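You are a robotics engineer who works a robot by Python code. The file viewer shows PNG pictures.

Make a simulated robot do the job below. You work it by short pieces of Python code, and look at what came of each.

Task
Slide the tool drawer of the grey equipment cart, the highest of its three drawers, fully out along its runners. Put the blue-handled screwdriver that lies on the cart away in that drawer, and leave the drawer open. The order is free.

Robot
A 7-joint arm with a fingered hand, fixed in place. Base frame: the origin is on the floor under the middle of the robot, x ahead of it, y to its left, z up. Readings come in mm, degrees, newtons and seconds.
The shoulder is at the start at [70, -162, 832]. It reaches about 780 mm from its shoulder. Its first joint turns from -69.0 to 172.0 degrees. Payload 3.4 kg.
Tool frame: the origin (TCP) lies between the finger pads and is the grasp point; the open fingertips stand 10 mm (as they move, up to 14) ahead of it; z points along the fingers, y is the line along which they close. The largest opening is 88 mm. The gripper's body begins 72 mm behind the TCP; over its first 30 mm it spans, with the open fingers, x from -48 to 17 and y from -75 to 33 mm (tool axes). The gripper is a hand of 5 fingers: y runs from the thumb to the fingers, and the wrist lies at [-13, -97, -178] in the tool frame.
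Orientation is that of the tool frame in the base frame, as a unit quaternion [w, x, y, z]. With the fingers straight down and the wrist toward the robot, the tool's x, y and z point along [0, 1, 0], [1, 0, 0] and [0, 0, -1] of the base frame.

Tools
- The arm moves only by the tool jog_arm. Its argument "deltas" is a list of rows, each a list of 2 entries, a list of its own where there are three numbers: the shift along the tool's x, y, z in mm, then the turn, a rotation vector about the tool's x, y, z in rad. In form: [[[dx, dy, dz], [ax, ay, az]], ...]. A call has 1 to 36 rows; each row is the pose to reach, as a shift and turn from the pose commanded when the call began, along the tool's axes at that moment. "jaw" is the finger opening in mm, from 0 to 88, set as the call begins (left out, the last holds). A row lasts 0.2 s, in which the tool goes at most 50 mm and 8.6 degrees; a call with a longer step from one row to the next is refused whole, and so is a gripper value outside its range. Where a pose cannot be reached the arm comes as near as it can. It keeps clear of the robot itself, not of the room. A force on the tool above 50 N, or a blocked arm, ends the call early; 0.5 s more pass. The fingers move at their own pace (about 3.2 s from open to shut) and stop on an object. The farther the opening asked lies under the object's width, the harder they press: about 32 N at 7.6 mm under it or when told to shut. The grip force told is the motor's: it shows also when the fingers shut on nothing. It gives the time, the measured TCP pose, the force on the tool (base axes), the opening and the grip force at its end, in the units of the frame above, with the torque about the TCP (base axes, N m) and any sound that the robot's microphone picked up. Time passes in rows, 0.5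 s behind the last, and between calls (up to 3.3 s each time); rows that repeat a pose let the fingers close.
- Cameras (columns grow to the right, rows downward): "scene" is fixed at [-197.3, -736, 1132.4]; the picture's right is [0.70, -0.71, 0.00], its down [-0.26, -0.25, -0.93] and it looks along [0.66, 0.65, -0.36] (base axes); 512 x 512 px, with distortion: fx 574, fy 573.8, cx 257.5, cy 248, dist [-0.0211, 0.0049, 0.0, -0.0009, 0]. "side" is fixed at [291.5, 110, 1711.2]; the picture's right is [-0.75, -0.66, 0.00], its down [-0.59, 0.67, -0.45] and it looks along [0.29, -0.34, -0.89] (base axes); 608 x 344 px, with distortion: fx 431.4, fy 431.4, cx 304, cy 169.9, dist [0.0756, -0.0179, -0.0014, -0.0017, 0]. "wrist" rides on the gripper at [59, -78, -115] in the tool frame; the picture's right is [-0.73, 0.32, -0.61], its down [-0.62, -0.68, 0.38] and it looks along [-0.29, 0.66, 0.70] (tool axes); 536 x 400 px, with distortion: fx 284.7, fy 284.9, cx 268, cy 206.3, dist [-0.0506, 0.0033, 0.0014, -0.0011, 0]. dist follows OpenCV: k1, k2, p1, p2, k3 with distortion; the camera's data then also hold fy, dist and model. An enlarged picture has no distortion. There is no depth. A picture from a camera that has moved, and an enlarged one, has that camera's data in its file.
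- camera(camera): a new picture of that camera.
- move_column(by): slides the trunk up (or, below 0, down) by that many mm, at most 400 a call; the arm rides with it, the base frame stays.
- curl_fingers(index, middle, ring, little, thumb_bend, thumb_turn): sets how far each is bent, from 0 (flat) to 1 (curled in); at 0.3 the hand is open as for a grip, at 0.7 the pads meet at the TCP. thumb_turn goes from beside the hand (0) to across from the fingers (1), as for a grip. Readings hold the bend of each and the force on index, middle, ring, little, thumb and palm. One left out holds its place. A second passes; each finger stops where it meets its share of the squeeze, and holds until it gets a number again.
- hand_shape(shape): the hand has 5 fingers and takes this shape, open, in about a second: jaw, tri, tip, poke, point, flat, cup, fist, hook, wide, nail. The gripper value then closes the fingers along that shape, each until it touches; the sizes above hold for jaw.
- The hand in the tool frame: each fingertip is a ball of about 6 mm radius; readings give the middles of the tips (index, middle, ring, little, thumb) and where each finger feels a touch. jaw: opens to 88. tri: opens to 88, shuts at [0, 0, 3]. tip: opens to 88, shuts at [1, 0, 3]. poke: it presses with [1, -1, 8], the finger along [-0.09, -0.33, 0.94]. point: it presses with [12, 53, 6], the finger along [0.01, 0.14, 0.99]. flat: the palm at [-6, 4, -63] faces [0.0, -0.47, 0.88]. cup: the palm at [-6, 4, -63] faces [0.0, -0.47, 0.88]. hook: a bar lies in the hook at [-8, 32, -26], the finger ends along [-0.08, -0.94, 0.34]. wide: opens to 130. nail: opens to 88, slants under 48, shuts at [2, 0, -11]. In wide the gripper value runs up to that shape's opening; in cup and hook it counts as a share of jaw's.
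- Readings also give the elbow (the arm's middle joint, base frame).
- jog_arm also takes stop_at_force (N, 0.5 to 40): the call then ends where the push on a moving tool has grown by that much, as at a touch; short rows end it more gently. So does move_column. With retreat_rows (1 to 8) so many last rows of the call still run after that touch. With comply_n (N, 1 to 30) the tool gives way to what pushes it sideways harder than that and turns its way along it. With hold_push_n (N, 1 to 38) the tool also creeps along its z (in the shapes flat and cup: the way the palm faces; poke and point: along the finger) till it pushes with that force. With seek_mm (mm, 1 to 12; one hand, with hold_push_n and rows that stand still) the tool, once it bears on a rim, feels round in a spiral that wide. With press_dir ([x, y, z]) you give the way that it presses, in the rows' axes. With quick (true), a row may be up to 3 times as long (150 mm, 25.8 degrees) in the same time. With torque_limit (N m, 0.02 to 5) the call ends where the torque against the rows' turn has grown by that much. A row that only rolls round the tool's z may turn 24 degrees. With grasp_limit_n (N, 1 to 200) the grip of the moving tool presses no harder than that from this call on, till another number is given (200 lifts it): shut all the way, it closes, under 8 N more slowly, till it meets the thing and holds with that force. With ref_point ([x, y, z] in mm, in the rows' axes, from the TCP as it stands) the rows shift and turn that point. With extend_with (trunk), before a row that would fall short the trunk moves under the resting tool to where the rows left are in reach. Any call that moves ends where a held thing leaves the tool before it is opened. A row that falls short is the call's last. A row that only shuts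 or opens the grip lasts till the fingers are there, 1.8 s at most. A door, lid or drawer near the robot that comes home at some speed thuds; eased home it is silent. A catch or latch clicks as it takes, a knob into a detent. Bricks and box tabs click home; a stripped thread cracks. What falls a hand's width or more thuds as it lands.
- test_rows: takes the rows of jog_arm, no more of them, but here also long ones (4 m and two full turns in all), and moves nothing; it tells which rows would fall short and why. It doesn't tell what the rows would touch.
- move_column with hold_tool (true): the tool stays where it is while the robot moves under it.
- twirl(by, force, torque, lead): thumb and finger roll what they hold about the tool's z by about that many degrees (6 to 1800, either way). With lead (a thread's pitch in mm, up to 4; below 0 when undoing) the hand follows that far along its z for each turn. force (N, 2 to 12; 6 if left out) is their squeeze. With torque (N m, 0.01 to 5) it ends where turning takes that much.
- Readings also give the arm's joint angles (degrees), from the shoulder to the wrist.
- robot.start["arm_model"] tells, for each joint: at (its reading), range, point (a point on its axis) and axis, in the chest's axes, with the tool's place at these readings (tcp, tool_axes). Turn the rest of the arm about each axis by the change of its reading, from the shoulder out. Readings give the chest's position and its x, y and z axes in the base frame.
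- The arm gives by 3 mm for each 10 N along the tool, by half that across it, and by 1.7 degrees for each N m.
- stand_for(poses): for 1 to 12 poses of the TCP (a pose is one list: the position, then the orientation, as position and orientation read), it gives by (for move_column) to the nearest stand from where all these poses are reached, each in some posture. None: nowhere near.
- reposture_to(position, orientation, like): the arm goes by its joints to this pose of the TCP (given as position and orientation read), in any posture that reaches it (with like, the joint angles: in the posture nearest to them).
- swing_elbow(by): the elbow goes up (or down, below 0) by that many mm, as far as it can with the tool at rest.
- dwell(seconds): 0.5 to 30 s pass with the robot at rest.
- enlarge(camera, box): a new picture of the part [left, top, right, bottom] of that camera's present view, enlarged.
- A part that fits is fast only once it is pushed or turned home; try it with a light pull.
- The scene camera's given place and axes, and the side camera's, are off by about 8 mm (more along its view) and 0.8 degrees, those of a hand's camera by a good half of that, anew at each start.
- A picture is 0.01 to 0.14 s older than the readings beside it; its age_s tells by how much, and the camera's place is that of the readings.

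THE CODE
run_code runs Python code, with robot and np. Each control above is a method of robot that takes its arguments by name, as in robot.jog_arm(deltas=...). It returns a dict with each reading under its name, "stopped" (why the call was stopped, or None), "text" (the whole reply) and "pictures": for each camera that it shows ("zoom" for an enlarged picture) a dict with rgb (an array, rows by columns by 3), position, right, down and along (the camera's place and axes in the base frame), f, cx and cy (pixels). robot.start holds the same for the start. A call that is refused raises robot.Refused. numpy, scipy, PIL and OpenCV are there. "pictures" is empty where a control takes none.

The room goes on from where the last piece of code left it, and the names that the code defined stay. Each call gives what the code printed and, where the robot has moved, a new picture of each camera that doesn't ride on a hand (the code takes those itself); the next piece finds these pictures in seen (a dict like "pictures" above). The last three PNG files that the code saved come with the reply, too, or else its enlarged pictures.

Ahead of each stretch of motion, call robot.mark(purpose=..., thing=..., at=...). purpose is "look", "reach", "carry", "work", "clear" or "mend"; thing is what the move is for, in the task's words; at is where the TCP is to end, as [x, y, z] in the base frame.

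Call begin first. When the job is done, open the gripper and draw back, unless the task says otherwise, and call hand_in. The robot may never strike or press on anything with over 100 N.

Request:
begin()

```text
The code runs in /workdir/runs/start0.
time: 0.0
position: [374.8, 127.9, 1015.6]
orientation: [0.0, 0.707, 0.707, 0.001]
contact_force: [-0.1, 0.2, 0.5]
torque: [0.01, -0.03, 0.02]
opening: 87.6
gripper_force: 0.0
shape: jaw
bend: [0.3, 0.3, 0.3, 0.3, 0.3, 0.97]
finger forces: [0.0, 0.0, 0.0, 0.2, 0.1, 0.0]
fingertips: [[4.6, 48.9, 2.0], [-9.4, 50.5, 3.2], [-22.6, 50.3, 0.0], [-35.8, 47.7, -15.8], [0.0, -49.9, 1.0]]
joint angles: [166.7, -5.7, -116.6, 70.1, -42.0, 80.8, -118.1]
elbow: [152.5, -106.5, 1124.1]
trunk travel left (down, up): [-318.0, 622.0]
chest position: [-0.3, -0.7, 832.0]
chest axes: [[1.0, 0.0, -0.0001], [0.0, 1.0, 0.0004], [0.0001, -0.0004, 1.0]]
at 0 s; pictures: scene, side
```

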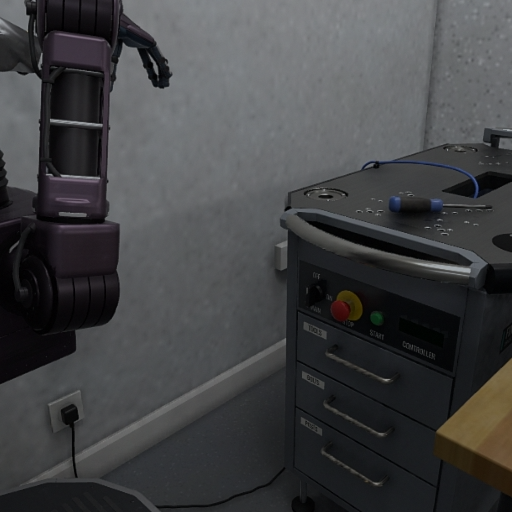

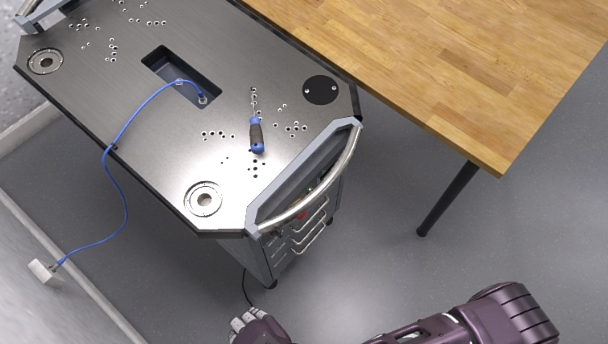

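```python
import numpy as np, cv2, json
from PIL import Image
print({k:v for k,v in robot.start.items() if k not in('pictures','text')})
for k,p in robot.start['pictures'].items():
    print(k,{a:b for a,b in p.items() if a!='rgb'})
def sv(p,n): Image.fromarray(np.asarray(p['rgb']).astype(np.uint8)).save(n)
z1=robot.enlarge(camera='scene',box=[280,290,460,470])['pictures']['zoom']; sv(z1,'z1.png')
z2=robot.enlarge(camera='side',box=[240,160,360,280])['pictures']['zoom']; sv(z2,'z2.png')
w0=robot.camera(camera='wrist')['pictures']['wrist']; sv(w0,'w0.png')
for p in (z1,z2,w0): print(p['rgb'].shape,{a:b for a,b in p.items() if a!='rgb'})
```

```text
{'stopped': None, 'time': 0.0, 'position': [374.8, 127.9, 1015.6], 'orientation': [0.0, 0.707, 0.707, 0.001], 'contact_force': [-0.1, 0.2, 0.5], 'torque': [0.01, -0.03, 0.02], 'opening': 87.6, 'gripper_force': 0.0, 'shape': 'jaw', 'bend': [0.3, 0.3, 0.3, 0.3, 0.3, 0.97], 'finger forces': [0.0, 0.0, 0.0, 0.2, 0.1, 0.0], 'fingertips': [[4.6, 48.9, 2.0], [-9.4, 50.5, 3.2], [-22.6, 50.3, 0.0], [-35.8, 47.7, -15.8], [0.0, -49.9, 1.0]], 'joint angles': [166.7, -5.7, -116.6, 70.1, -42.0, 80.8, -118.1], 'elbow': [152.5, -106.5, 1124.1], 'trunk travel left (down, up)': [-318.0, 622.0], 'chest position': [-0.3, -0.7, 832.0], 'chest axes': [[1.0, 0.0, -0.0001], [0.0, 1.0, 0.0004], [0.0001, -0.0004, 1.0]], 'arm_model': {'at': [166.68, -5.67, -116.59, 70.06, -41.96, 80.78, -118.1], 'range': [[-66.0, 170.0], [-23.0, 147.0], [-147.0, 147.0], [2.0, 144.0], [-164.0, 164.0], [-81.0, 81.0], [-172.0, 172.0]], 'point': [[69.9, -94.8, 0.1], [69.9, -161.3, 0.1], [91.1, -152.1, 89.8], [152.5, -105.3, 293.8], [193.8, -38.6, 334.3], [276.9, 115.9, 361.3], [310.0, 115.9, 317.4]], 'axis': [[0.0, -1.0, 0.0004], [0.9731, -0.0001, -0.2303], [0.2292, 0.0992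, 0.9683], [-0.8803, 0.4455, 0.1627], [0.4685, 0.8702, 0.1521], [-0.704, 0.4718, -0.5309], [0.6019, -0.0004, -0.7986]], 'slides': [False, False, False, False, False, False, False], 'tcp': [373.9, 128.4, 183.5], 'tool_axes': [[0.0009, 1.0, 0.0002], [1.0, -0.0009, 0.0001], [0.0001, 0.0002, -1.0]]}}
scene {'position': array([-197.3, -736. , 1132.4]), 'right': array([ 0.7012, -0.7129,  0.    ]), 'down': array([-0.258 , -0.2538, -0.9322]), 'along': array([ 0.6646,  0.6537, -0.3619]), 'f': 574.0, 'cx': 257.5, 'cy': 248.0, 'fy': 573.8, 'dist': array([-0.0211,  0.0049,  0.    , -0.0009,  0.    ]), 'model': 'radial', 'age_s': 0.034}
wrist {'position': array([ 295.5,  185.4, 1131. ]), 'right': array([ 0.3224, -0.7277,  0.6054]), 'down': array([-0.6812, -0.6224, -0.3855]), 'along': array([ 0.6573, -0.2881, -0.6963]), 'f': 284.7, 'cx': 268.0, 'cy': 206.3, 'fy': 284.9, 'dist': array([-0.0506,  0.0033,  0.0014, -0.0011,  0.    ]), 'model': 'radial', 'age_s': 0.029}
side {'position': array([ 291.5,  110. , 1711.2]), 'right': array([-0.7536, -0.6573,  0.    ]), 'down': array([-0.5874,  0.6736, -0.4486]), 'along': array([ 0.2948, -0.3381, -0.8937]), 'f': 431.4, 'cx': 304.0, 'cy': 169.9, 'fy': 431.4, 'dist': array([ 0.0756, -0.0179, -0.0014, -0.0017,  0.    ]), 'model': 'radial', 'age_s': 0.044}
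(512, 512, 3) {'position': array([-197.3, -736. , 1132.4]), 'right': array([ 0.7012, -0.7129,  0.    ]), 'down': array([-0.258 , -0.2538, -0.9322]), 'along': array([ 0.6646,  0.6537, -0.3619]), 'f': 1620.2, 'cx': -63.5, 'cy': -118.7, 'age_s': 0.034}
(346, 608, 3) {'position': array([ 291.5,  110. , 1711.2]), 'right': array([-0.7536, -0.6573,  0.    ]), 'down': array([-0.5874,  0.6736, -0.4486]), 'along': array([ 0.2948, -0.3381, -0.8937]), 'f': 1246.3, 'cx': 315.3, 'cy': 28.6, 'age_s': 0.044}
(400, 536, 3) {'position': array([ 295.5,  185.4, 1131. ]), 'right': array([ 0.3224, -0.7277,  0.6054]), 'down': array([-0.6812, -0.6224, -0.3855]), 'along': array([ 0.6573, -0.2881, -0.6963]), 'f': 284.7, 'cx': 268.0, 'cy': 206.3, 'fy': 284.9, 'dist': array([-0.0506,  0.0033,  0.0014, -0.0011,  0.    ]), 'model': 'radial', 'age_s': 0.029}
at 0 s; pictures: z1.png, z2.png, w0.png
```

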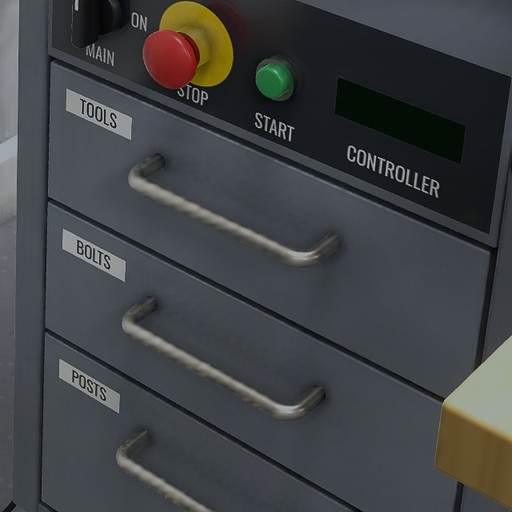

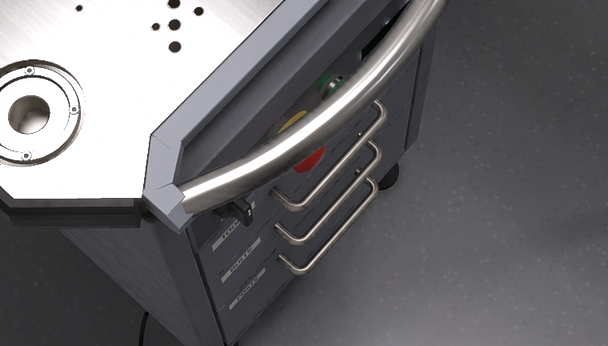

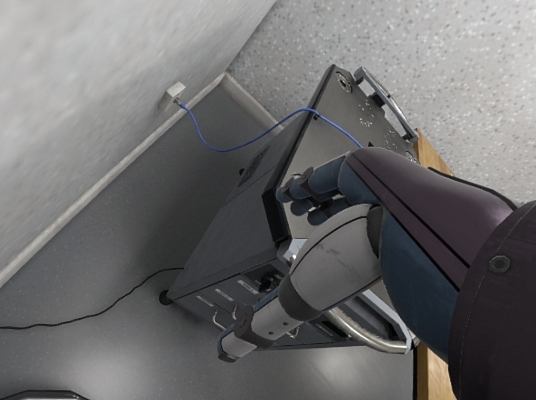

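```python
def ray(p,uv):
    K=np.array([[p['f'],0,p['cx']],[0,p.get('fy',p['f']),p['cy']],[0,0,1]],float)
    d=np.array(p.get('dist',np.zeros(5)),float)
    x,y=cv2.undistortPoints(np.array([[uv]],float),K,d)[0,0]
    v=x*np.array(p['right'])+y*np.array(p['down'])+np.array(p['along'])
    return np.array(p['position'],float),v/np.linalg.norm(v)
def proj(p,X):
    X=np.atleast_2d(np.array(X,float))-p['position']
    c=np.stack([X@p['right'],X@p['down'],X@p['along']],1)
    K=np.array([[p['f'],0,p['cx']],[0,p.get('fy',p['f']),p['cy']],[0,0,1]],float)
    return cv2.projectPoints(c,np.zeros(3),np.zeros(3),K,np.array(p.get('dist',np.zeros(5)),float))[0][:,0]
def tri(*obs):
    A=np.zeros((3,3));b=np.zeros(3);R=[ray(p,uv) for p,uv in obs]
    for o,v in R:
        M=np.eye(3)-np.outer(v,v);A+=M;b+=M@o
    X=np.linalg.solve(A,b)
    return X.round(1),[round(float(np.linalg.norm(np.cross(X-o,v))),1) for o,v in R]
def onz(p,uv,z):
    o,v=ray(p,uv); return o+v*(z-o[2])/v[2]
def zoom(cam,box,n):
    p=robot.enlarge(camera=cam,box=box)['pictures']['zoom']; sv(p,n); return p
z3=zoom('side',[250,205,350,262],'z3.png')
z4=zoom('side',[190,85,330,165],'z4.png')
z5=zoom('scene',[380,145,500,265],'z5.png')
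```

```text
at 0 s; pictures: z3.png, z4.png, z5.png
```

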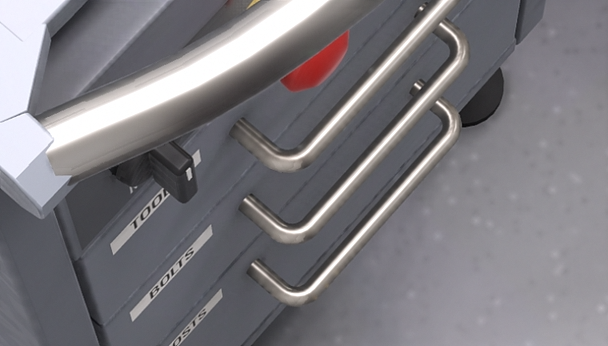

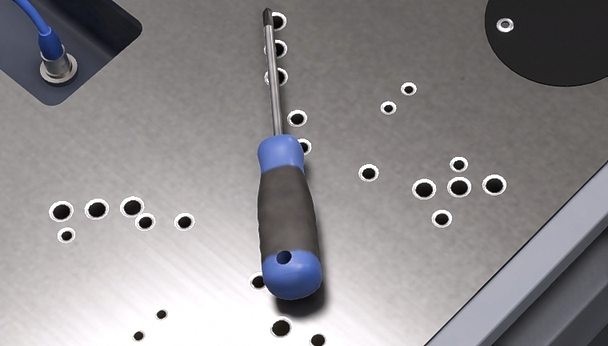

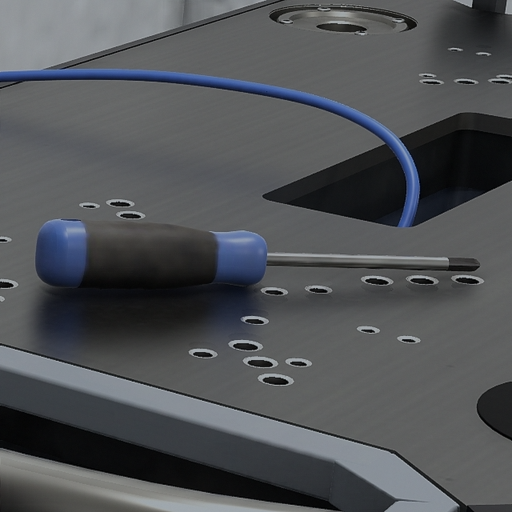

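```python
print('tip',tri((z4,(266,9)),(z5,(480,265))))
print('neck',tri((z4,(279,138)),(z5,(266,259))))
print('butt',tri((z4,(294,293)),(z5,(38,254))))
print('hang hole',tri((z4,(284,257)),(z5,(71,219))))
for a,b in [((494,185),(275,380)),((459,187),(260,362)),((424,189),(245,345)),((442,218),(203,353)),((459,164),(298,362)),((369,172),(254,320)),((409,89),(409,339)),((388,108),(368,329)),((297,118),(318,289))]:
    print('hole',tri((z4,a),(z5,b)))
print('h1 L base',tri((z3,(238,129)),(z1,(157,161))))
print('h1 L corner',tri((z3,(290,163)),(z1,(135,179))))
print('h1 R corner',tri((z2,(383,114)),(z1,(305,258))))
print('h2 L base',tri((z3,(246,203)),(z1,(150,304))))
print('h2 L corner',tri((z3,(293,235)),(z1,(129,323))))
print('h2 R corner',tri((z3,(460,49)),(z1,(292,412))))
print('h3 L base',tri((z3,(254,267)),(z1,(143,437))))
print('h3 L corner',tri((z3,(297,298)),(z1,(123,458))))
print('estop',tri((z2,(308,156)),(z1,(168,60))))
z6=zoom('scene',[270,180,400,310],'z6.png')
z7=zoom('scene',[390,230,512,400],'z7.png')
z8=zoom('side',[220,100,400,250],'z8.png')
```

```text
tip (array([ 850.1, -324.8,  811.4]), [3.9, 3.9])
neck (array([ 776.6, -260.5,  817. ]), [3.0, 3.0])
butt (array([ 698.7, -192.2,  821.4]), [3.7, 3.7])
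hang hole (array([ 711.4, -199.6,  836.2]), [3.5, 3.5])
hole (array([ 668.4, -323.3,  804.1]), [2.7, 2.7])
hole (array([ 682.5, -309.1,  804.6]), [2.8, 2.8])
hole (array([ 696.6, -294.9,  804.9]), [2.9, 2.9])
hole (array([ 676.1, -287.3,  804.7]), [2.8, 2.8])
hole (array([ 692.6, -320.5,  804.9]), [2.7, 2.7])
hole (array([ 727.7, -282.4,  805.5]), [2.8, 2.8])
hole (array([ 749.3, -340.4,  805.4]), [3.1, 3.1])
hole (array([ 749.5, -322.4,  805.4]), [3.1, 3.1])
hole (array([ 784.5, -282.2,  806. ]), [3.3, 3.3])
h1 L base (array([ 590. , -168.6,  554.8]), [2.8, 2.8])
h1 L corner (array([ 561. , -172.1,  554.9]), [2.9, 2.9])
h1 R corner (array([ 561.5, -302.8,  554.6]), [3.6, 3.6])
h2 L base (array([ 590.2, -169.6,  439.1]), [2.5, 2.5])
h2 L corner (array([ 561.6, -172.8,  439.6]), [2.9, 2.9])
h2 R corner (array([ 562.3, -304.3,  439. ]), [3.0, 3.0])
h3 L base (array([ 589.7, -170.7,  323.9]), [2.3, 2.3])
h3 L corner (array([ 561.4, -173.6,  323.8]), [3.1, 3.1])
estop (array([ 563.6, -191.7,  650.1]), [2.6, 2.6])
at 0 s; pictures: z6.png, z7.png, z8.png
```

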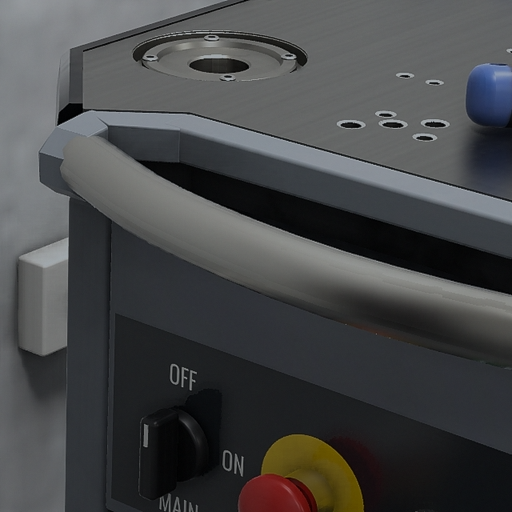

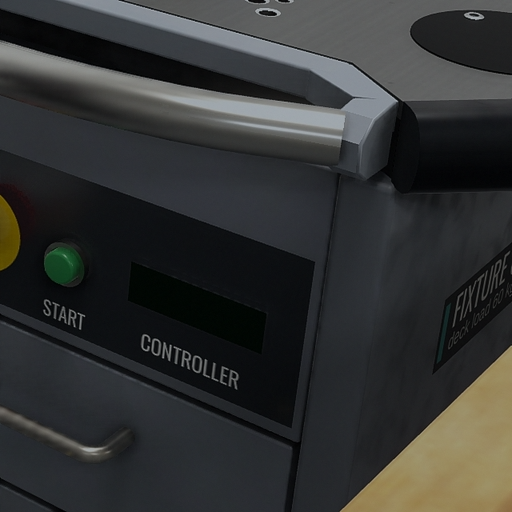

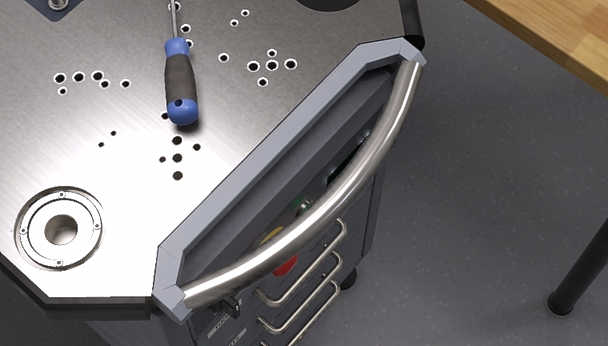

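```python
S=robot.start['pictures']['scene'];D=robot.start['pictures']['side']
def onx(p,uv,x):
    o,v=ray(p,uv); return (o+v*(x-o[0])/v[0]).round(1)
def ony(p,uv,y):
    o,v=ray(p,uv); return (o+v*(y-o[1])/v[1]).round(1)
for n,uv in dict(TL=(51,60),BL=(48,198),TR=(491,251),B=(440,395),B2L=(46,330),Rbase=(331,243)).items(): print(n,onx(z1,uv,590))
print('push L',tri((z8,(185,299)),(z6,(72,160))))
print('push R',tri((z8,(413,62)),(z7,(343,138))))
# centre of push bar
for uv in [(300,240),(320,220),(340,196)]:
    print([ (onz(z8,uv,z).round(),proj(S,onz(z8,uv,z)).round()) for z in (780,790)])
print('table corner',tri((S,(437,431)),(D,(501,175))))
print('table',onz(D,(608,42),740),onz(D,(240,0),740))
print('main sw',tri((z3,(183,160)),(z6,(147,420))))
print('start',tri((z8,(305,207)),(z7,(60,266))))
print('wall',onz(D,(0,203),0),onz(D,(125,344),0),onz(S,(200,415),0),onz(S,(280,370),0))
print(robot.start['text'])
```

```text
TL [590.  -75.4 598.8]
BL [590.  -76.3 485.7]
TR [ 590.  -408.5  597.5]
B [ 590.  -390.2  485.9]
B2L [590.  -78.1 370.3]
Rbase [ 590.  -307.3  555.4]
push L (array([573.6, -59.1, 790.1]), [0.0, 0.0])
push R (array([ 573.7, -418. ,  788.4]), [0.4, 0.4])
[(array([ 532., -182.,  780.]), array([[326., 248.]])), (array([ 530., -179.,  790.]), array([[324., 242.]]))]
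[(array([ 531., -212.,  780.]), array([[340., 252.]])), (array([ 529., -208.,  790.]), array([[338., 247.]]))]
[(array([ 533., -246.,  780.]), array([[357., 258.]])), (array([ 531., -242.,  790.]), array([[355., 252.]]))]
table corner (array([ 238. , -545.6,  772.6]), [1.6, 1.6])
table [  226.39190495 -1132.11875529   740.        ] [1145.60764775 -569.66554302  740.        ]
main sw (array([ 566.8, -114.4,  672.9]), [1.4, 1.4])
start (array([ 587.9, -256.7,  651.3]), [0.7, 0.7])
wall [1701.38766842  405.13893646    0.        ] [879.67301065 420.56400926   0.        ] [730.26909558 427.65188884   0.        ] [1090.55998421  419.37245447    0.        ]
time: 0.0
position: [374.8, 127.9, 1015.6]
orientation: [0.0, 0.707, 0.707, 0.001]
contact_force: [-0.1, 0.2, 0.5]
torque: [0.01, -0.03, 0.02]
opening: 87.6
gripper_force: 0.0
shape: jaw
bend: [0.3, 0.3, 0.3, 0.3, 0.3, 0.97]
finger forces: [0.0, 0.0, 0.0, 0.2, 0.1, 0.0]
fingertips: [[4.6, 48.9, 2.0], [-9.4, 50.5, 3.2], [-22.6, 50.3, 0.0], [-35.8, 47.7, -15.8], [0.0, -49.9, 1.0]]
joint angles: [166.7, -5.7, -116.6, 70.1, -42.0, 80.8, -118.1]
elbow: [152.5, -106.5, 1124.1]
trunk travel left (down, up): [-318.0, 622.0]
chest position: [-0.3, -0.7, 832.0]
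chest axes: [[1.0, 0.0, -0.0001], [0.0, 1.0, 0.0004], [0.0001, -0.0004, 1.0]]
at 0 s; pictures: none, as the robot has not moved
```

```python
from scipy.spatial.transform import Rotation as Rot, Slerp
from scipy.optimize import least_squares
M=robot.start['arm_model']
q0=np.array(M['at']);P=np.array(M['point']);AX=np.array(M['axis']);AX/=np.linalg.norm(AX,axis=1)[:,None];RG=np.array(M['range'])
T0=np.array(M['tcp']);R0=np.array(M['tool_axes']).T
def fk(q,h=832):
    R=np.eye(3);t=np.zeros(3);pts=[]
    for i in range(7):
        pts.append(R@P[i]+t)
        Ri=Rot.from_rotvec(AX[i]*np.radians(q[i]-q0[i])).as_matrix()
        t=R@(P[i]-Ri@P[i])+t;R=R@Ri
    o=np.array([0,0,h])
    return R@T0+t+o,R@R0,np.array(pts)+o
def ik(p,R,h,qi,w=0.02):
    def f(q):
        a,b,_=fk(q,h)
        return np.r_[a-p,200*Rot.from_matrix(b@R.T).as_rotvec(),w*(q-qi)]
    r=least_squares(f,np.clip(qi,RG[:,0]+.1,RG[:,1]-.1),bounds=(RG[:,0],RG[:,1]))
    return r.x,np.linalg.norm(r.fun[:6])
def Rq(q): return Rot.from_quat([q[1],q[2],q[3],q[0]]).as_matrix()
def qR(R):
    x,y,z,w=Rot.from_matrix(R).as_quat(); return [float(w),float(x),float(y),float(z)]
def Rpitch(th,yaw=0):
    t=np.radians(th);R=np.array([[0,1,0],[np.sin(t),0,np.cos(t)],[np.cos(t),0,-np.sin(t)]]).T
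    return Rot.from_euler('z',yaw,degrees=True).as_matrix()@R
np.set_printoptions(suppress=True,precision=1,linewidth=160)
for h in (832,900,980):
  for th in (35,45):
    print('h',h,'th',th)
    q=np.array([10,30,0,80,0,0,0.])
    best=None
    for j5 in(-90,0,90):
      for j7 in (-90,0,90):
        qq,e=ik(np.array([562,-241,550]),Rpitch(th),h,np.array([10,30,-10,80,j5,0,j7.]))
        if e<1: print('   ',qq,fk(qq,h)[2][3])
def Rsd(yaw,al,be):
    return Rpitch(90-al,yaw)@Rot.from_euler('y',-be,degrees=True).as_matrix()
for yaw,al,be in [(48.7,0,0),(48.7,0,30),(48.7,15,20),(48.7,15,25),(40,15,15),(40,15,20),(35,15,15),(35,20,10),(30,20,10)]:
    R=Rsd(yaw,al,be);w=np.array([733,-222,820])+R@np.array([-13,-97,-178])
    print(yaw,al,be,w,np.hypot(w[0]-70,w[1]+162).round(1),R[:,2].round(2))
```

```text
Traceback (most recent call last):
  File "code5", line 35
    qq,e=ik(np.array([562,-241,550]),Rpitch(th),h,np.array([10,30,-10,80,j5,0,j7.]))
                                                                                 ^
SyntaxError: invalid syntax
at 0 s; pictures: none, as the robot has not moved
```

```python
from scipy.spatial.transform import Rotation as Rot, Slerp
from scipy.optimize import least_squares
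M=robot.start['arm_model']
q0=np.array(M['at']);P=np.array(M['point']);AX=np.array(M['axis']);AX/=np.linalg.norm(AX,axis=1)[:,None];RG=np.array(M['range'])
T0=np.array(M['tcp']);R0=np.array(M['tool_axes']).T
def fk(q,h=832):
    R=np.eye(3);t=np.zeros(3);pts=[]
    for i in range(7):
        pts.append(R@P[i]+t)
        Ri=Rot.from_rotvec(AX[i]*np.radians(q[i]-q0[i])).as_matrix()
        t=R@(P[i]-Ri@P[i])+t;R=R@Ri
    o=np.array([0,0,h])
    return R@T0+t+o,R@R0,np.array(pts)+o
def ik(p,R,h,qi,w=0.02):
    qi=np.array(qi,float)
    def f(q):
        a,b,_=fk(q,h)
        return np.r_[a-p,200*Rot.from_matrix(b@R.T).as_rotvec(),w*(q-qi)]
    r=least_squares(f,np.clip(qi,RG[:,0]+.1,RG[:,1]-.1),bounds=(RG[:,0],RG[:,1]))
    return r.x,np.linalg.norm(r.fun[:6])
def Rq(q): return Rot.from_quat([q[1],q[2],q[3],q[0]]).as_matrix()
def qR(R):
    x,y,z,w=Rot.from_matrix(R).as_quat(); return [float(w),float(x),float(y),float(z)]
def Rpitch(th,yaw=0):
    t=np.radians(th);R=np.array([[0,1,0],[np.sin(t),0,np.cos(t)],[np.cos(t),0,-np.sin(t)]]).T
    return Rot.from_euler('z',yaw,degrees=True).as_matrix()@R
np.set_printoptions(suppress=True,precision=2,linewidth=160)
for h in (832,980):
  for th in (35,45):
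    print('h',h,'th',th)
    for j5,j6,j7 in [(-90,40,-90),(0,40,-150),(90,-40,90),(-90,-40,-90),(90,40,90),(0,-40,150)]:
        qq,e=ik(np.array([562,-241,550]),Rpitch(th),h,[10,30,-10,80,j5,j6,j7])
        if e<1: print('   ',qq.round(),fk(qq,h)[2][3].round())
def Rsd(yaw,al,be):
    return Rpitch(90-al,yaw)@Rot.from_euler('y',-be,degrees=True).as_matrix()
for yaw,al,be in [(48.7,0,0),(48.7,0,30),(48.7,15,20),(48.7,15,25),(40,15,15),(40,15,20),(35,15,15),(35,20,10),(30,20,10)]:
    R=Rsd(yaw,al,be);w=np.array([733,-222,820])+R@np.array([-13,-97,-178])
    print(yaw,al,be,w,np.hypot(w[0]-70,w[1]+162).round(1),R[:,2].round(2), robot.stand_for(poses=[[733,-222,820]+qR(R)])['text'])
```

```text
h 832 th 35
    [  4.  -1.  20. 103.  54. -25. -53.] [ 119. -163.  526.]
    [  0.  19.   1. 103.   1. -12.  18.] [ 100. -261.  540.]
    [  0.  19.   1. 103.   1. -12.  18.] [ 100. -261.  540.]
    [ 10.  47. -33. 103. -57. -33. 102.] [ 132. -375.  616.]
h 832 th 45
    [  4.  29.  -8. 108.  -4. -28.  34.] [ 115. -310.  564.]
    [  3.  29.  -7. 108.  -4. -28.  33.] [ 115. -307.  562.]
    [ 18.  53. -41. 108. -32. -38.  88.] [ 151. -397.  648.]
h 980 th 35
    [  8.  26. -27.  66.  56.  29. -23.] [ 136. -287.  704.]
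    [  5.  18. -10.  66.  24.  22.  -4.] [ 125. -250.  688.]
    [  6.  19. -13.  66.  31.  23.  -8.] [ 126. -258.  691.]
    [ 21.  38. -61.  66. -91. -47. 148.] [ 177. -331.  744.]
h 980 th 45
    [ 4. 16. -4. 76. 11.  3.  5.] [ 117. -244.  685.]
    [ 4. 16. -4. 76. 12.  3.  5.] [ 117. -244.  685.]
    [ 16.  39. -49.  76. -78. -32. 129.] [ 159. -339.  742.]
48.7 0 0 [ 678.75 -303.45  998.  ] 625.0 [ 0.  0. -1.] by: None
48.7 0 30 [ 610.58 -243.56  980.65] 546.7 [ 0.38 -0.33 -0.87] by: None
48.7 15 20 [ 605.27 -293.66  960.76] 551.2 [ 0.42 -0.04 -0.91] by: None
48.7 15 25 [ 595.   -282.95  956.03] 538.8 [ 0.47 -0.1  -0.88] by: 100.0
40 15 15 [ 604.93 -285.72  964.22] 549.0 [ 0.36 -0.04 -0.93] by: None
40 15 20 [ 595.9  -273.51  960.76] 537.6 [ 0.41 -0.11 -0.91] by: 100.0
35 15 15 [ 599.86 -274.31  964.22] 541.6 [ 0.35 -0.07 -0.93] by: 100.0
35 20 10 [ 598.2  -294.28  953.67] 544.5 [ 0.38  0.05 -0.93] by: None
30 20 10 [ 592.42 -282.26  953.67] 536.1 [ 0.38  0.02 -0.93] by: 100.0
at 0 s; pictures: scene, side
```

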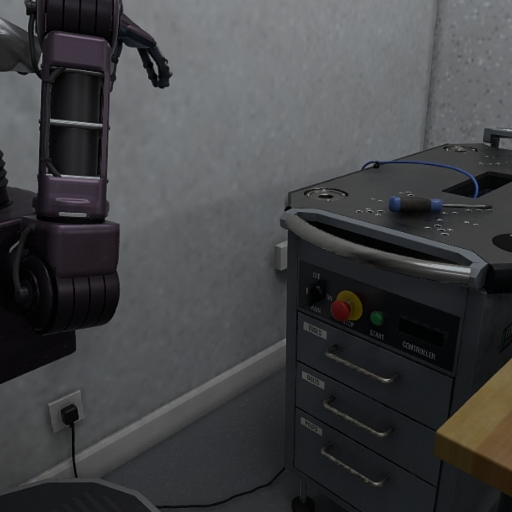

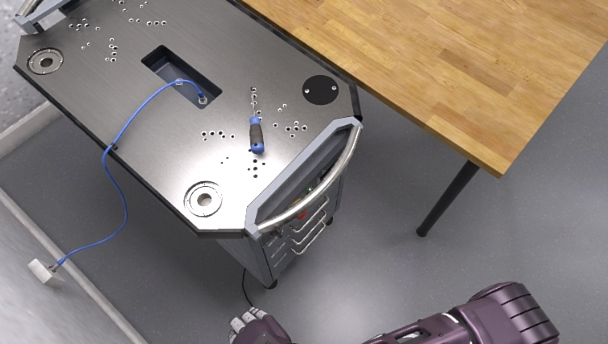

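```python
for j4 in (2,10,20,30,40):
    q=np.array([0,0,0,j4,0,0,0.]);pts=fk(q)[2];print(j4,np.linalg.norm(pts[5]-pts[1]))
cur_p=np.array(robot.start['position']);cur_R=Rq(robot.start['orientation'])
def rows_for(poses,p=None,R=None):
    p=cur_p if p is None else p;R=cur_R if R is None else R
    return [[(R.T@(np.array(a)-p)).tolist(),Rot.from_matrix(R.T@b).as_rotvec().tolist()] for a,b in poses]
Rh=Rpitch(40);pre=np.array([495,-238,580.])
print(robot.test_rows(deltas=rows_for([(pre,Rh),([562,-238,552],Rh),([400,-238,552],Rh),([300,-238,552],Rh),([250,-238,552],Rh),([200,-238,552],Rh)]))['text'])
print(robot.stand_for(poses=[[x,-238,552]+qR(Rh) for x in (562,400,300,200)]+[[733,-222,820]+qR(Rsd(40,15,20))])['text'])
h=945
for like in ([8,26,-27,80,40,20,-23],[10,35,-40,85,60,30,-40],[4,16,-4,80,10,0,5]):
    q1,e=ik(pre,Rh,h,like);print('target',q1.round(),e)
    for s in np.linspace(0,1,9):
        a,b,pts=fk(q0+s*(q1-q0),h);print('  ',a.round(),'elb',pts[3].round(),'wr',pts[5].round(),b[:,2])
print('cartesian')
q=q0.copy();sl=Slerp([0,1],Rot.from_matrix([cur_R,Rh]))
for s in np.linspace(0,1,21):
    q,e=ik(cur_p+s*(pre-cur_p),sl(s).as_matrix(),h,q,w=.05);print(q.round(),round(e,1),fk(q,h)[2][3].round())
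for x in range(562,150,-50):
    q,e=ik(np.array([x,-238,552]),Rh,h,q,w=.05);print(x,q.round(),round(e,1),fk(q,h)[2][3].round())
```

```text
2 570.843622249871
10 572.7541762610797
20 571.2456887231082
30 565.4200668746903
40 555.322601220428
would fall short: row 1, 2, 3, 4, 5, 6 (row 1: joint 4 at its end (1 is at the shoulder); short by 289.0 mm and 25.0 degrees; another posture of the arm reaches the last pose; with extend_with the robot looks for a place from which the rows are in reach)
fingertips at the last pose, as now bent (base frame): [[231.0, -233.0, 589.0], [233.0, -247.0, 589.0], [230.0, -261.0, 591.0], [217.0, -274.0, 599.0], [167.0, -238.0, 513.0]]
by: 100.0
target [-12.  14.   4. 102.  37.  -4. -22.] 0.016237889894805332
   [ 374.  128. 1128.] elb [ 152. -105. 1239.] wr [ 277.  116. 1306.] [ 0.  0. -1.]
   [ 329.  219. 1052.] elb [ 253. -116. 1191.] wr [ 343.  128. 1233.] [-0.54  0.33 -0.78]
   [ 283.  264. 1068.] elb [ 330. -129. 1110.] wr [ 389.  121. 1165.] [-0.85  0.51 -0.15]
   [ 307.  254. 1127.] elb [ 373. -143. 1006.] wr [ 431.   96. 1099.] [-0.67  0.5   0.55]
   [ 409.  195. 1150.] elb [ 376. -160.  893.] wr [ 468.   51. 1019.] [-0.08  0.36  0.93]
   [ 535.  100. 1082.] elb [ 335. -178.  786.] wr [488. -11. 919.] [0.56 0.17 0.81]
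   [614. -13. 929.] elb [ 257. -197.  701.] wr [472. -86. 803.] [0.94 0.03 0.34]
   [ 600. -129.  740.] elb [ 152. -217.  651.] wr [ 406. -168.  694.] [ 0.98 -0.03 -0.22]
   [ 495. -238.  580.] elb [  36. -237.  646.] wr [ 296. -251.  620.] [ 0.77  0.   -0.64]
target [ -2.  46. -36. 102. 108.  37. -65.] 0.026698552110439165
   [ 374.  128. 1128.] elb [ 152. -105. 1239.] wr [ 277.  116. 1306.] [ 0.  0. -1.]
   [ 332.  180. 1062.] elb [ 251. -138. 1196.] wr [ 366.   93. 1242.] [-0.62  0.32 -0.72]
   [ 307.  196. 1077.] elb [ 327. -173. 1119.] wr [ 436.   63. 1160.] [-0.89  0.46 -0.03]
   [ 351.  167. 1115.] elb [ 368. -208. 1019.] wr [ 484.   23. 1064.] [-0.63  0.42  0.66]
   [ 450.  101. 1107.] elb [ 367. -243.  913.] wr [506. -24. 957.] [-0.02  0.26  0.96]
   [ 552.   13. 1020.] elb [ 328. -278.  818.] wr [496. -78. 847.] [0.6  0.08 0.8 ]
   [602. -82. 874.] elb [ 258. -311.  749.] wr [ 454. -136.  747.] [ 0.95 -0.05  0.32]
   [ 579. -168.  713.] elb [ 172. -344.  716.] wr [ 383. -195.  668.] [ 0.97 -0.08 -0.23]
   [ 495. -238.  580.] elb [  87. -373.  719.] wr [ 296. -251.  620.] [ 0.77  0.   -0.64]
target [-12.  15.   3. 102.  10.  -3.   5.] 0.004549338253119768
   [ 374.  128. 1128.] elb [ 152. -105. 1239.] wr [ 277.  116. 1306.] [ 0.  0. -1.]
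   [ 342.  216. 1051.] elb [ 254. -117. 1191.] wr [ 344.  126. 1233.] [-0.49  0.36 -0.8 ]
   [ 303.  265. 1054.] elb [ 331. -130. 1110.] wr [ 391.  119. 1165.] [-0.78  0.58 -0.22]
   [ 323.  263. 1100.] elb [ 374. -146. 1006.] wr [ 434.   93. 1097.] [-0.63  0.63  0.46]
   [ 412.  213. 1119.] elb [ 376. -163.  892.] wr [ 470.   48. 1016.] [-0.08  0.51  0.85]
   [ 528.  123. 1059.] elb [ 335. -182.  785.] wr [489. -13. 914.] [0.54 0.33 0.77]
   [604.   9. 918.] elb [ 256. -202.  701.] wr [471. -87. 800.] [0.93 0.15 0.33]
   [ 595. -115.  739.] elb [ 151. -223.  652.] wr [ 405. -168.  692.] [ 0.98  0.04 -0.21]
   [ 495. -238.  580.] elb [  35. -244.  648.] wr [ 296. -251.  620.] [ 0.77  0.   -0.64]
cartesian
[ 167.   -5. -120.   96.  -47.   60. -103.] 0.1 [ 153. -111. 1240.]
[ 169.   -4. -123.  104.  -51.   53.  -98.] 0.0 [ 145. -118. 1243.]
[ 170.   -3. -126.  111.  -57.   47.  -92.] 0.0 [ 140. -121. 1245.]
[ 170.   -3. -129.  118.  -67.   42.  -83.] 0.0 [ 141. -125. 1245.]
[ 170.   -3. -132.  124.  -79.   38.  -71.] 0.1 [ 142. -123. 1244.]
[ 168.   -4. -135.  130.  -94.   37.  -57.] 0.1 [ 151. -122. 1242.]
[ 164.   -2. -136.  135. -109.   42.  -44.] 0.1 [ 176. -131. 1235.]
[ 158.   -0. -138.  139. -121.   49.  -35.] 0.0 [ 205. -140. 1223.]
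[ 152.    1. -141.  143. -132.   57.  -28.] 0.0 [ 234. -148. 1208.]
[ 146.    1. -145.  144. -140.   64.  -23.] 3.6 [ 262. -152. 1188.]
[ 137.    6. -147.  144. -147.   73.  -25.] 9.0 [ 297. -176. 1156.]
[ 128.   14. -147.  144. -155.   81.  -31.] 11.4 [ 323. -223. 1113.]
[ 122.   25. -147.  143. -164.   81.  -40.] 20.4 [ 325. -280. 1077.]
[ 119.   27. -147.  141. -164.   81.  -43.] 33.7 [ 328. -289. 1060.]
[ 116.   29. -147.  137. -164.   81.  -44.] 48.9 [ 332. -295. 1044.]
[ 112.   29. -147.  134. -164.   81.  -46.] 64.3 [ 335. -299. 1028.]
[ 109.   30. -147.  130. -164.   81.  -46.] 79.5 [ 339. -301. 1011.]
[ 105.   30. -147.  125. -164.   81.  -46.] 94.3 [ 342. -301.  994.]
[ 101.   29. -147.  120. -164.   81.  -46.] 108.3 [ 346. -299.  976.]
[  97.   29. -147.  114. -164.   81.  -45.] 121.6 [ 349. -295.  956.]
[  93.   27. -147.  108. -164.   81.  -43.] 134.0 [ 352. -290.  935.]
562 [  83.   18. -147.   87. -164.   81.  -38.] 123.1 [ 363. -244.  886.]
512 [  86.   23. -147.   98. -164.   81.  -40.] 132.8 [ 358. -267.  902.]
462 [  89.   27. -147.  108. -164.   81.  -42.] 145.8 [ 350. -290.  915.]
412 [  91.   32. -147.  117. -164.   81.  -45.] 160.7 [ 339. -313.  925.]
362 [  92.   38. -147.  125. -164.   81.  -49.] 176.7 [ 325. -337.  930.]
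312 [  93.   43. -147.  133. -164.   81.  -53.] 193.6 [ 306. -362.  933.]
262 [  94.   51. -147.  140. -164.   81.  -59.] 211.1 [ 279. -390.  934.]
212 [  92.   55. -147.  144. -164.   81.  -62.] 229.2 [ 260. -406.  926.]
162 [  87.   56. -147.  144. -164.   81.  -62.] 249.8 [ 255. -408.  910.]
at 0 s; pictures: scene, side
```

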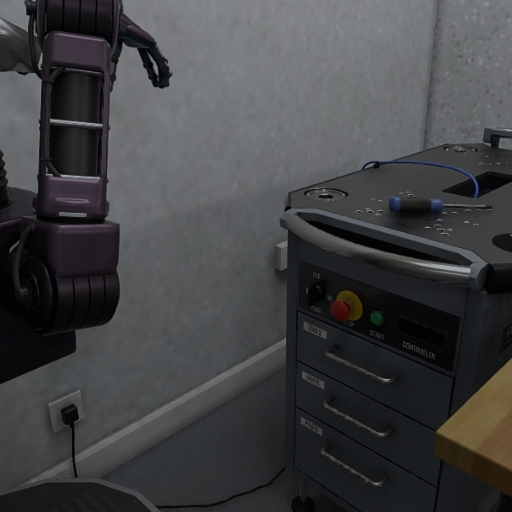

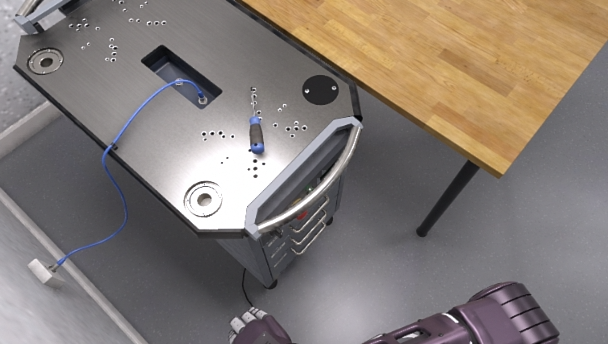

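```python
from scipy.optimize import minimize
def jpath(qa,qb,h,n=13): return [fk(qa+s*(qb-qa),h) for s in np.linspace(0,1,n)]
def ang(A,B): return np.degrees(np.linalg.norm(Rot.from_matrix(A@B.T).as_rotvec()))
def stats(qa,qb,h):
    J=jpath(qa,qb,h);p=np.array([j[0] for j in J])
    L=np.linalg.norm(np.diff(p,axis=0),axis=1).sum();A=sum(ang(J[i][1],J[i+1][1]) for i in range(len(J)-1))
    u=(p[-1]-p[0]);u/=np.linalg.norm(u);dev=np.linalg.norm(np.cross(p-p[0],u),axis=1).max()
    low=p[p[:,2]<930]
    return L,A,dev,(low[:,0].max() if len(low) else 0),p,J
qh,_=ik(cur_p,cur_R,945,q0,w=.05)
res={}
for nm,qa,h in (('832',q0,832),('945hold',qh,945)):
  for j1max in (20,60,90):
    def cost(q):
        L,A,dev,xm,p,J=stats(qa,q,h)
        return L+np.linalg.norm(p[-1]-pre)+2*(A+ang(J[-1][1],Rh))+5*max(0,xm-410)+3*max(0,dev-120)+3*max(0,290-p[:,0].min())+3*max(0,190-min(j[2][5][0] for j in J))
    b=[(a+8,c-8) for a,c in RG];b[0]=(-50,j1max)
    r=minimize(cost,[j1max-5,60,-60,110,0,20,0],bounds=b,method='SLSQP',options=dict(maxiter=80))
    L,A,dev,xm,p,J=stats(qa,r.x,h);res[nm,j1max]=r.x
    print(nm,j1max,r.x.round(),'cost',round(r.fun),'L,A,dev,xm',round(L),round(A),round(dev),round(xm),'end',p[-1].round(),'elb',J[-1][2][3].round(),'ang left',round(ang(J[-1][1],Rh)))
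```

```text
832 20 [ 20.  57. -41. 123.  -1.  36.  -7.] cost 1354 L,A,dev,xm 417 238 96 410 end [392. -37. 725.] elb [ 154. -409.  665.] ang left 97
832 60 [ 60.  57. -90. 100.  19.  73. -87.] cost 1245 L,A,dev,xm 365 182 47 410 end [410. -78. 737.] elb [ 235. -406.  737.] ang left 138
832 90 [  90.   67.  -62.  136.  -90.   46. -129.] cost 861 L,A,dev,xm 266 68 39 410 end [388. -52. 842.] elb [ 213. -436.  846.] ang left 60
945hold 20 [ 20.  57. -64.  93.  14.  73. -59.] cost 1315 L,A,dev,xm 466 218 73 410 end [ 388. -122.  707.] elb [ 146. -407.  772.] ang left 105
945hold 60 [  60.   76.  -73.  131.  -87.   27. -160.] cost 908 L,A,dev,xm 360 81 37 410 end [ 384. -102.  759.] elb [ 160. -455.  903.] ang left 67
945hold 90 [  90.   60.  -86.  136. -113.   39. -115.] cost 829 L,A,dev,xm 234 57 25 410 end [403. -16. 842.] elb [ 251. -413.  947.] ang left 63
at 0 s; pictures: none, as the robot has not moved
```

```python
for nm,qa,h in (('832',q0,832),('945hold',qh,945)):
    def cost(q):
        L,A,dev,xm,p,J=stats(qa,q,h)
        return L+np.linalg.norm(p[-1]-pre)+1.5*A+2.5*ang(J[-1][1],Rh)+5*max(0,xm-420)+3*max(0,dev-140)+3*max(0,290-p[:,0].min())+3*max(0,190-min(j[2][5][0] for j in J))+10*max(0,-20-q[4]-q[6])
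    b=[(a+8,c-8) for a,c in RG];b[0]=(-50,40)
    r=minimize(cost,[10,50,-40,120,30,20,0],bounds=b,method='SLSQP',options=dict(maxiter=100))
    L,A,dev,xm,p,J=stats(qa,r.x,h);res[nm]=r.x
    print(nm,r.x.round(),'cost',round(r.fun),'L,A,dev,xm',round(L),round(A),round(dev),round(xm),'ang left',round(ang(J[-1][1],Rh)))
    for a,b_,pts in J: print('  ',a.round(),'elb',pts[3].round(),'wr',pts[5].round(),b_[:,2])
```

```text
832 [ 29.  61. -69. 104.  32.  73. -52.] cost 1207 L,A,dev,xm 459 229 68 420 ang left 92
   [ 374.  128. 1016.] elb [ 152. -105. 1126.] wr [ 277.  116. 1193.] [ 0.  0. -1.]
   [375. 133. 969.] elb [ 209. -134. 1108.] wr [ 337.   88. 1163.] [-0.31  0.18 -0.93]
   [369. 133. 934.] elb [ 260. -164. 1077.] wr [ 391.   59. 1122.] [-0.57  0.33 -0.75]
   [364. 129. 911.] elb [ 303. -193. 1034.] wr [ 438.   29. 1071.] [-0.75  0.45 -0.48]
   [363. 119. 895.] elb [ 334. -222.  984.] wr [ 475.   -3. 1012.] [-0.82  0.55 -0.16]
   [367. 103. 882.] elb [ 351. -251.  928.] wr [500. -36. 948.] [-0.78  0.61  0.15]
   [378.  81. 868.] elb [ 354. -279.  870.] wr [512. -70. 879.] [-0.64  0.64  0.43]
   [391.  54. 849.] elb [ 343. -307.  816.] wr [ 511. -105.  810.] [-0.42  0.65  0.64]
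   [405.  22. 824.] elb [ 320. -333.  768.] wr [ 497. -140.  744.] [-0.16  0.63  0.76]
   [415. -13. 793.] elb [ 287. -357.  729.] wr [ 471. -175.  684.] [0.11 0.6  0.79]
   [420. -50. 758.] elb [ 248. -380.  702.] wr [ 434. -208.  631.] [0.36 0.56 0.74]
   [418. -88. 720.] elb [ 205. -400.  688.] wr [ 389. -241.  590.] [0.58 0.52 0.62]
   [ 408. -125.  683.] elb [ 163. -419.  686.] wr [ 340. -271.  560.] [0.75 0.48 0.46]
945hold [  40.   65. -100.  102.   54.   73.  -38.] cost 1195 L,A,dev,xm 478 264 63 420 ang left 61
   [ 375.  128. 1016.] elb [ 153. -111. 1240.] wr [ 278.  115. 1193.] [ 0.  0. -1.]
   [362. 128. 981.] elb [ 206. -142. 1223.] wr [ 322.   89. 1176.] [-0.3   0.21 -0.93]
   [348. 127. 957.] elb [ 254. -173. 1194.] wr [ 366.   60. 1148.] [-0.54  0.4  -0.74]
   [338. 124. 943.] elb [ 295. -203. 1155.] wr [ 406.   30. 1109.] [-0.68  0.57 -0.47]
   [335. 118. 935.] elb [ 324. -234. 1107.] wr [ 440.   -3. 1060.] [-0.7   0.7  -0.16]
   [340. 106. 929.] elb [ 341. -263. 1055.] wr [ 464.  -37. 1003.] [-0.59  0.79  0.12]
   [354.  89. 919.] elb [ 345. -292. 1001.] wr [475. -72. 940.] [-0.4   0.85  0.35]
   [373.  65. 902.] elb [ 337. -320.  950.] wr [ 474. -109.  874.] [-0.14  0.86  0.48]
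   [393.  35. 875.] elb [ 316. -345.  904.] wr [ 458. -146.  809.] [0.13 0.84 0.52]
   [411.  -2. 838.] elb [ 286. -369.  866.] wr [ 429. -183.  748.] [0.4  0.79 0.47]
   [420. -46. 793.] elb [ 249. -391.  839.] wr [ 387. -221.  695.] [0.61 0.72 0.33]
   [418. -95. 742.] elb [ 208. -411.  824.] wr [ 335. -258.  653.] [0.77 0.62 0.14]
   [ 402. -149.  689.] elb [ 168. -428.  821.] wr [ 276. -294.  623.] [ 0.85  0.52 -0.08]
at 0 s; pictures: none, as the robot has not moved
```

```python
def boxd(p,lo,hi):
    d=np.maximum(np.array(lo)-p,p-np.array(hi));return np.linalg.norm(np.maximum(d,0),axis=1)+np.minimum(d.max(1),0)
OBS={'cart':([565,-460,0],[1300,-20,808]),'push':([514,-430,772],[580,-45,806]),'table':([225,-1400,720],[1300,-540,775]),'wall':([-1000,415,0],[2000,900,3000])}
HP=np.array([[0,-50,0,12],[5,50,2,12],[-30,50,-5,14],[-14,35,-50,35],[-14,-20,-85,50],[59,-78,-115,40],[-13,-64,-134,48],[-13,-97,-178,58]],float)
def body(a,R,pts):
    c=a+HP[:,:3]@R.T;r=HP[:,3]
    f=np.array([pts[3]+s*(pts[5]-pts[3]) for s in (0,.33,.66)])
    return np.vstack([c,f]),np.r_[r,68,55,52]
def clear(a,R,pts,obs=None):
    c,r=body(a,R,pts);return {k:round(float((boxd(c,*v)-r).min()),2) for k,v in (obs or OBS).items()}
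def clearf(a,R,pts):
    c,r=body(a,R,pts);return min((boxd(c,*v)-r).min() for v in OBS.values())
for nm,qa,h in (('832',q0,832),('945hold',qh,945),('945',q0,945)):
    def cost(q):
        L,A,dev,xm,p,J=stats(qa,q,h)
        cl=min(clearf(*j) for j in J)
        sx=min((lambda c,r:(c[:8,0]-r[:8]).min())(*body(*j)) for j in J)
        return L+np.linalg.norm(p[-1]-pre)+1.5*A+2.5*ang(J[-1][1],Rh)+10*max(0,55-cl)+3*max(0,dev-150)+4*max(0,170-sx)+10*max(0,-20-q[4]-q[6])
    b=[(a+8,c-8) for a,c in RG];b[0]=(-50,50)
    r=minimize(cost,[10,50,-40,120,30,20,0],bounds=b,method='SLSQP',options=dict(maxiter=100))
    L,A,dev,xm,p,J=stats(qa,r.x,h);res[nm]=r.x
    print(nm,r.x.round(),'cost',round(r.fun),'L,A,dev,xm',round(L),round(A),round(dev),round(xm),'ang left',round(ang(J[-1][1],Rh)))
    for a,b_,pts in J: print('  ',a.round(),'elb',pts[3].round(),'wr',pts[5].round(),b_[:,2],round(clearf(a,b_,pts)))
```

```text
832 [ 50.  57. -64. 136.  15.  23.   3.] cost 1310 L,A,dev,xm 315 246 84 352 ang left 99
   [ 374.  128. 1016.] elb [ 152. -105. 1126.] wr [ 277.  116. 1193.] [ 0.  0. -1.] 188
   [371. 146. 969.] elb [ 201. -132. 1112.] wr [ 322.   96. 1159.] [-0.25  0.22 -0.94] 196
   [360. 159. 936.] elb [ 245. -160. 1088.] wr [ 358.   75. 1120.] [-0.47  0.42 -0.78] 209
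   [346. 167. 916.] elb [ 283. -187. 1056.] wr [ 387.   53. 1079.] [-0.62  0.58 -0.53] 200
   [335. 168. 907.] elb [ 314. -215. 1016.] wr [ 408.   29. 1036.] [-0.66  0.71 -0.24] 191
   [330. 163. 903.] elb [ 335. -242.  971.] wr [421.   5. 992.] [-0.61  0.79  0.03] 156
   [331. 151. 900.] elb [ 346. -269.  924.] wr [427. -21. 948.] [-0.46  0.85  0.26] 111
   [337. 135. 894.] elb [ 346. -295.  876.] wr [426. -47. 906.] [-0.26  0.88  0.4 ] 76
   [344. 115. 883.] elb [ 336. -320.  831.] wr [418. -73. 866.] [-0.04  0.89  0.46] 55
   [350.  93. 866.] elb [ 317. -344.  791.] wr [403. -99. 829.] [0.17 0.89 0.42] 56
   [352.  71. 845.] elb [ 290. -367.  758.] wr [ 382. -123.  796.] [0.34 0.89 0.31] 74
   [348.  50. 820.] elb [ 258. -387.  734.] wr [ 356. -146.  769.] [0.44 0.88 0.16] 85
   [337.  31. 794.] elb [ 223. -406.  720.] wr [ 326. -166.  748.] [ 0.47  0.88 -0.03] 66
945hold [  50.   73. -110.  127.   69.   68.  -46.] cost 1222 L,A,dev,xm 437 275 85 378 ang left 50
   [ 375.  128. 1016.] elb [ 153. -111. 1240.] wr [ 278.  115. 1193.] [ 0.  0. -1.] 188
   [355. 120. 976.] elb [ 202. -146. 1225.] wr [ 320.   83. 1172.] [-0.32  0.19 -0.93] 212
   [332. 113. 949.] elb [ 247. -180. 1199.] wr [ 359.   50. 1140.] [-0.57  0.38 -0.73] 201
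   [312. 107. 936.] elb [ 285. -215. 1162.] wr [ 391.   17. 1099.] [-0.72  0.54 -0.44] 191
   [298.  98. 932.] elb [ 312. -248. 1118.] wr [ 416.  -17. 1051.] [-0.73  0.67 -0.12] 191
   [294.  87. 933.] elb [ 327. -281. 1069.] wr [429. -50. 997.] [-0.62  0.77  0.17] 151
   [301.  72. 934.] elb [ 330. -312. 1020.] wr [431. -84. 940.] [-0.41  0.82  0.4 ] 100
   [316.  51. 929.] elb [ 321. -342.  972.] wr [ 422. -116.  883.] [-0.13  0.83  0.54] 63
   [336.  25. 915.] elb [ 300. -369.  930.] wr [ 400. -147.  830.] [0.16 0.81 0.56] 59
   [357.  -6. 891.] elb [ 270. -393.  896.] wr [ 368. -177.  783.] [0.43 0.76 0.48] 88
   [372. -42. 855.] elb [ 233. -415.  873.] wr [ 327. -206.  744.] [0.65 0.69 0.32] 91
   [378. -83. 811.] elb [ 193. -433.  862.] wr [ 279. -232.  716.] [0.79 0.6  0.1 ] 73
   [ 371. -127.  762.] elb [ 154. -448.  862.] wr [ 228. -256.  699.] [ 0.85  0.51 -0.15] 77
945 [ 50.  59. -77. 125.  33.  49. -36.] cost 1329 L,A,dev,xm 327 232 75 366 ang left 98
   [ 374.  128. 1128.] elb [ 152. -105. 1239.] wr [ 277.  116. 1306.] [ 0.  0. -1.] 188
   [ 371.  136. 1082.] elb [ 201. -133. 1225.] wr [ 327.   91. 1275.] [-0.28  0.18 -0.94] 202
   [ 361.  141. 1047.] elb [ 246. -162. 1201.] wr [ 371.   67. 1236.] [-0.52  0.35 -0.78] 219
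   [ 348.  142. 1025.] elb [ 284. -190. 1167.] wr [ 406.   41. 1191.] [-0.69  0.48 -0.53] 240
   [ 338.  138. 1012.] elb [ 315. -219. 1127.] wr [ 433.   15. 1142.] [-0.77  0.59 -0.24] 233
   [ 333.  130. 1004.] elb [ 335. -247. 1081.] wr [ 451.  -11. 1090.] [-0.74  0.67  0.05] 219
   [334. 117. 999.] elb [ 345. -274. 1033.] wr [ 460.  -38. 1038.] [-0.62  0.72  0.3 ] 180
   [340.  99. 992.] elb [ 344. -300.  985.] wr [460. -64. 986.] [-0.43  0.75  0.5 ] 130
   [349.  79. 980.] elb [ 333. -326.  940.] wr [451. -91. 936.] [-0.2   0.77  0.61] 87
   [358.  57. 964.] elb [ 312. -349.  900.] wr [ 433. -117.  890.] [0.03 0.77 0.64] 56
   [364.  34. 943.] elb [ 284. -372.  868.] wr [ 409. -141.  850.] [0.25 0.77 0.59] 56
   [366.  11. 918.] elb [ 251. -392.  845.] wr [ 378. -164.  816.] [0.43 0.77 0.47] 78
   [363. -11. 891.] elb [ 215. -411.  832.] wr [ 344. -186.  790.] [0.55 0.78 0.31] 73
at 0 s; pictures: none, as the robot has not moved
```

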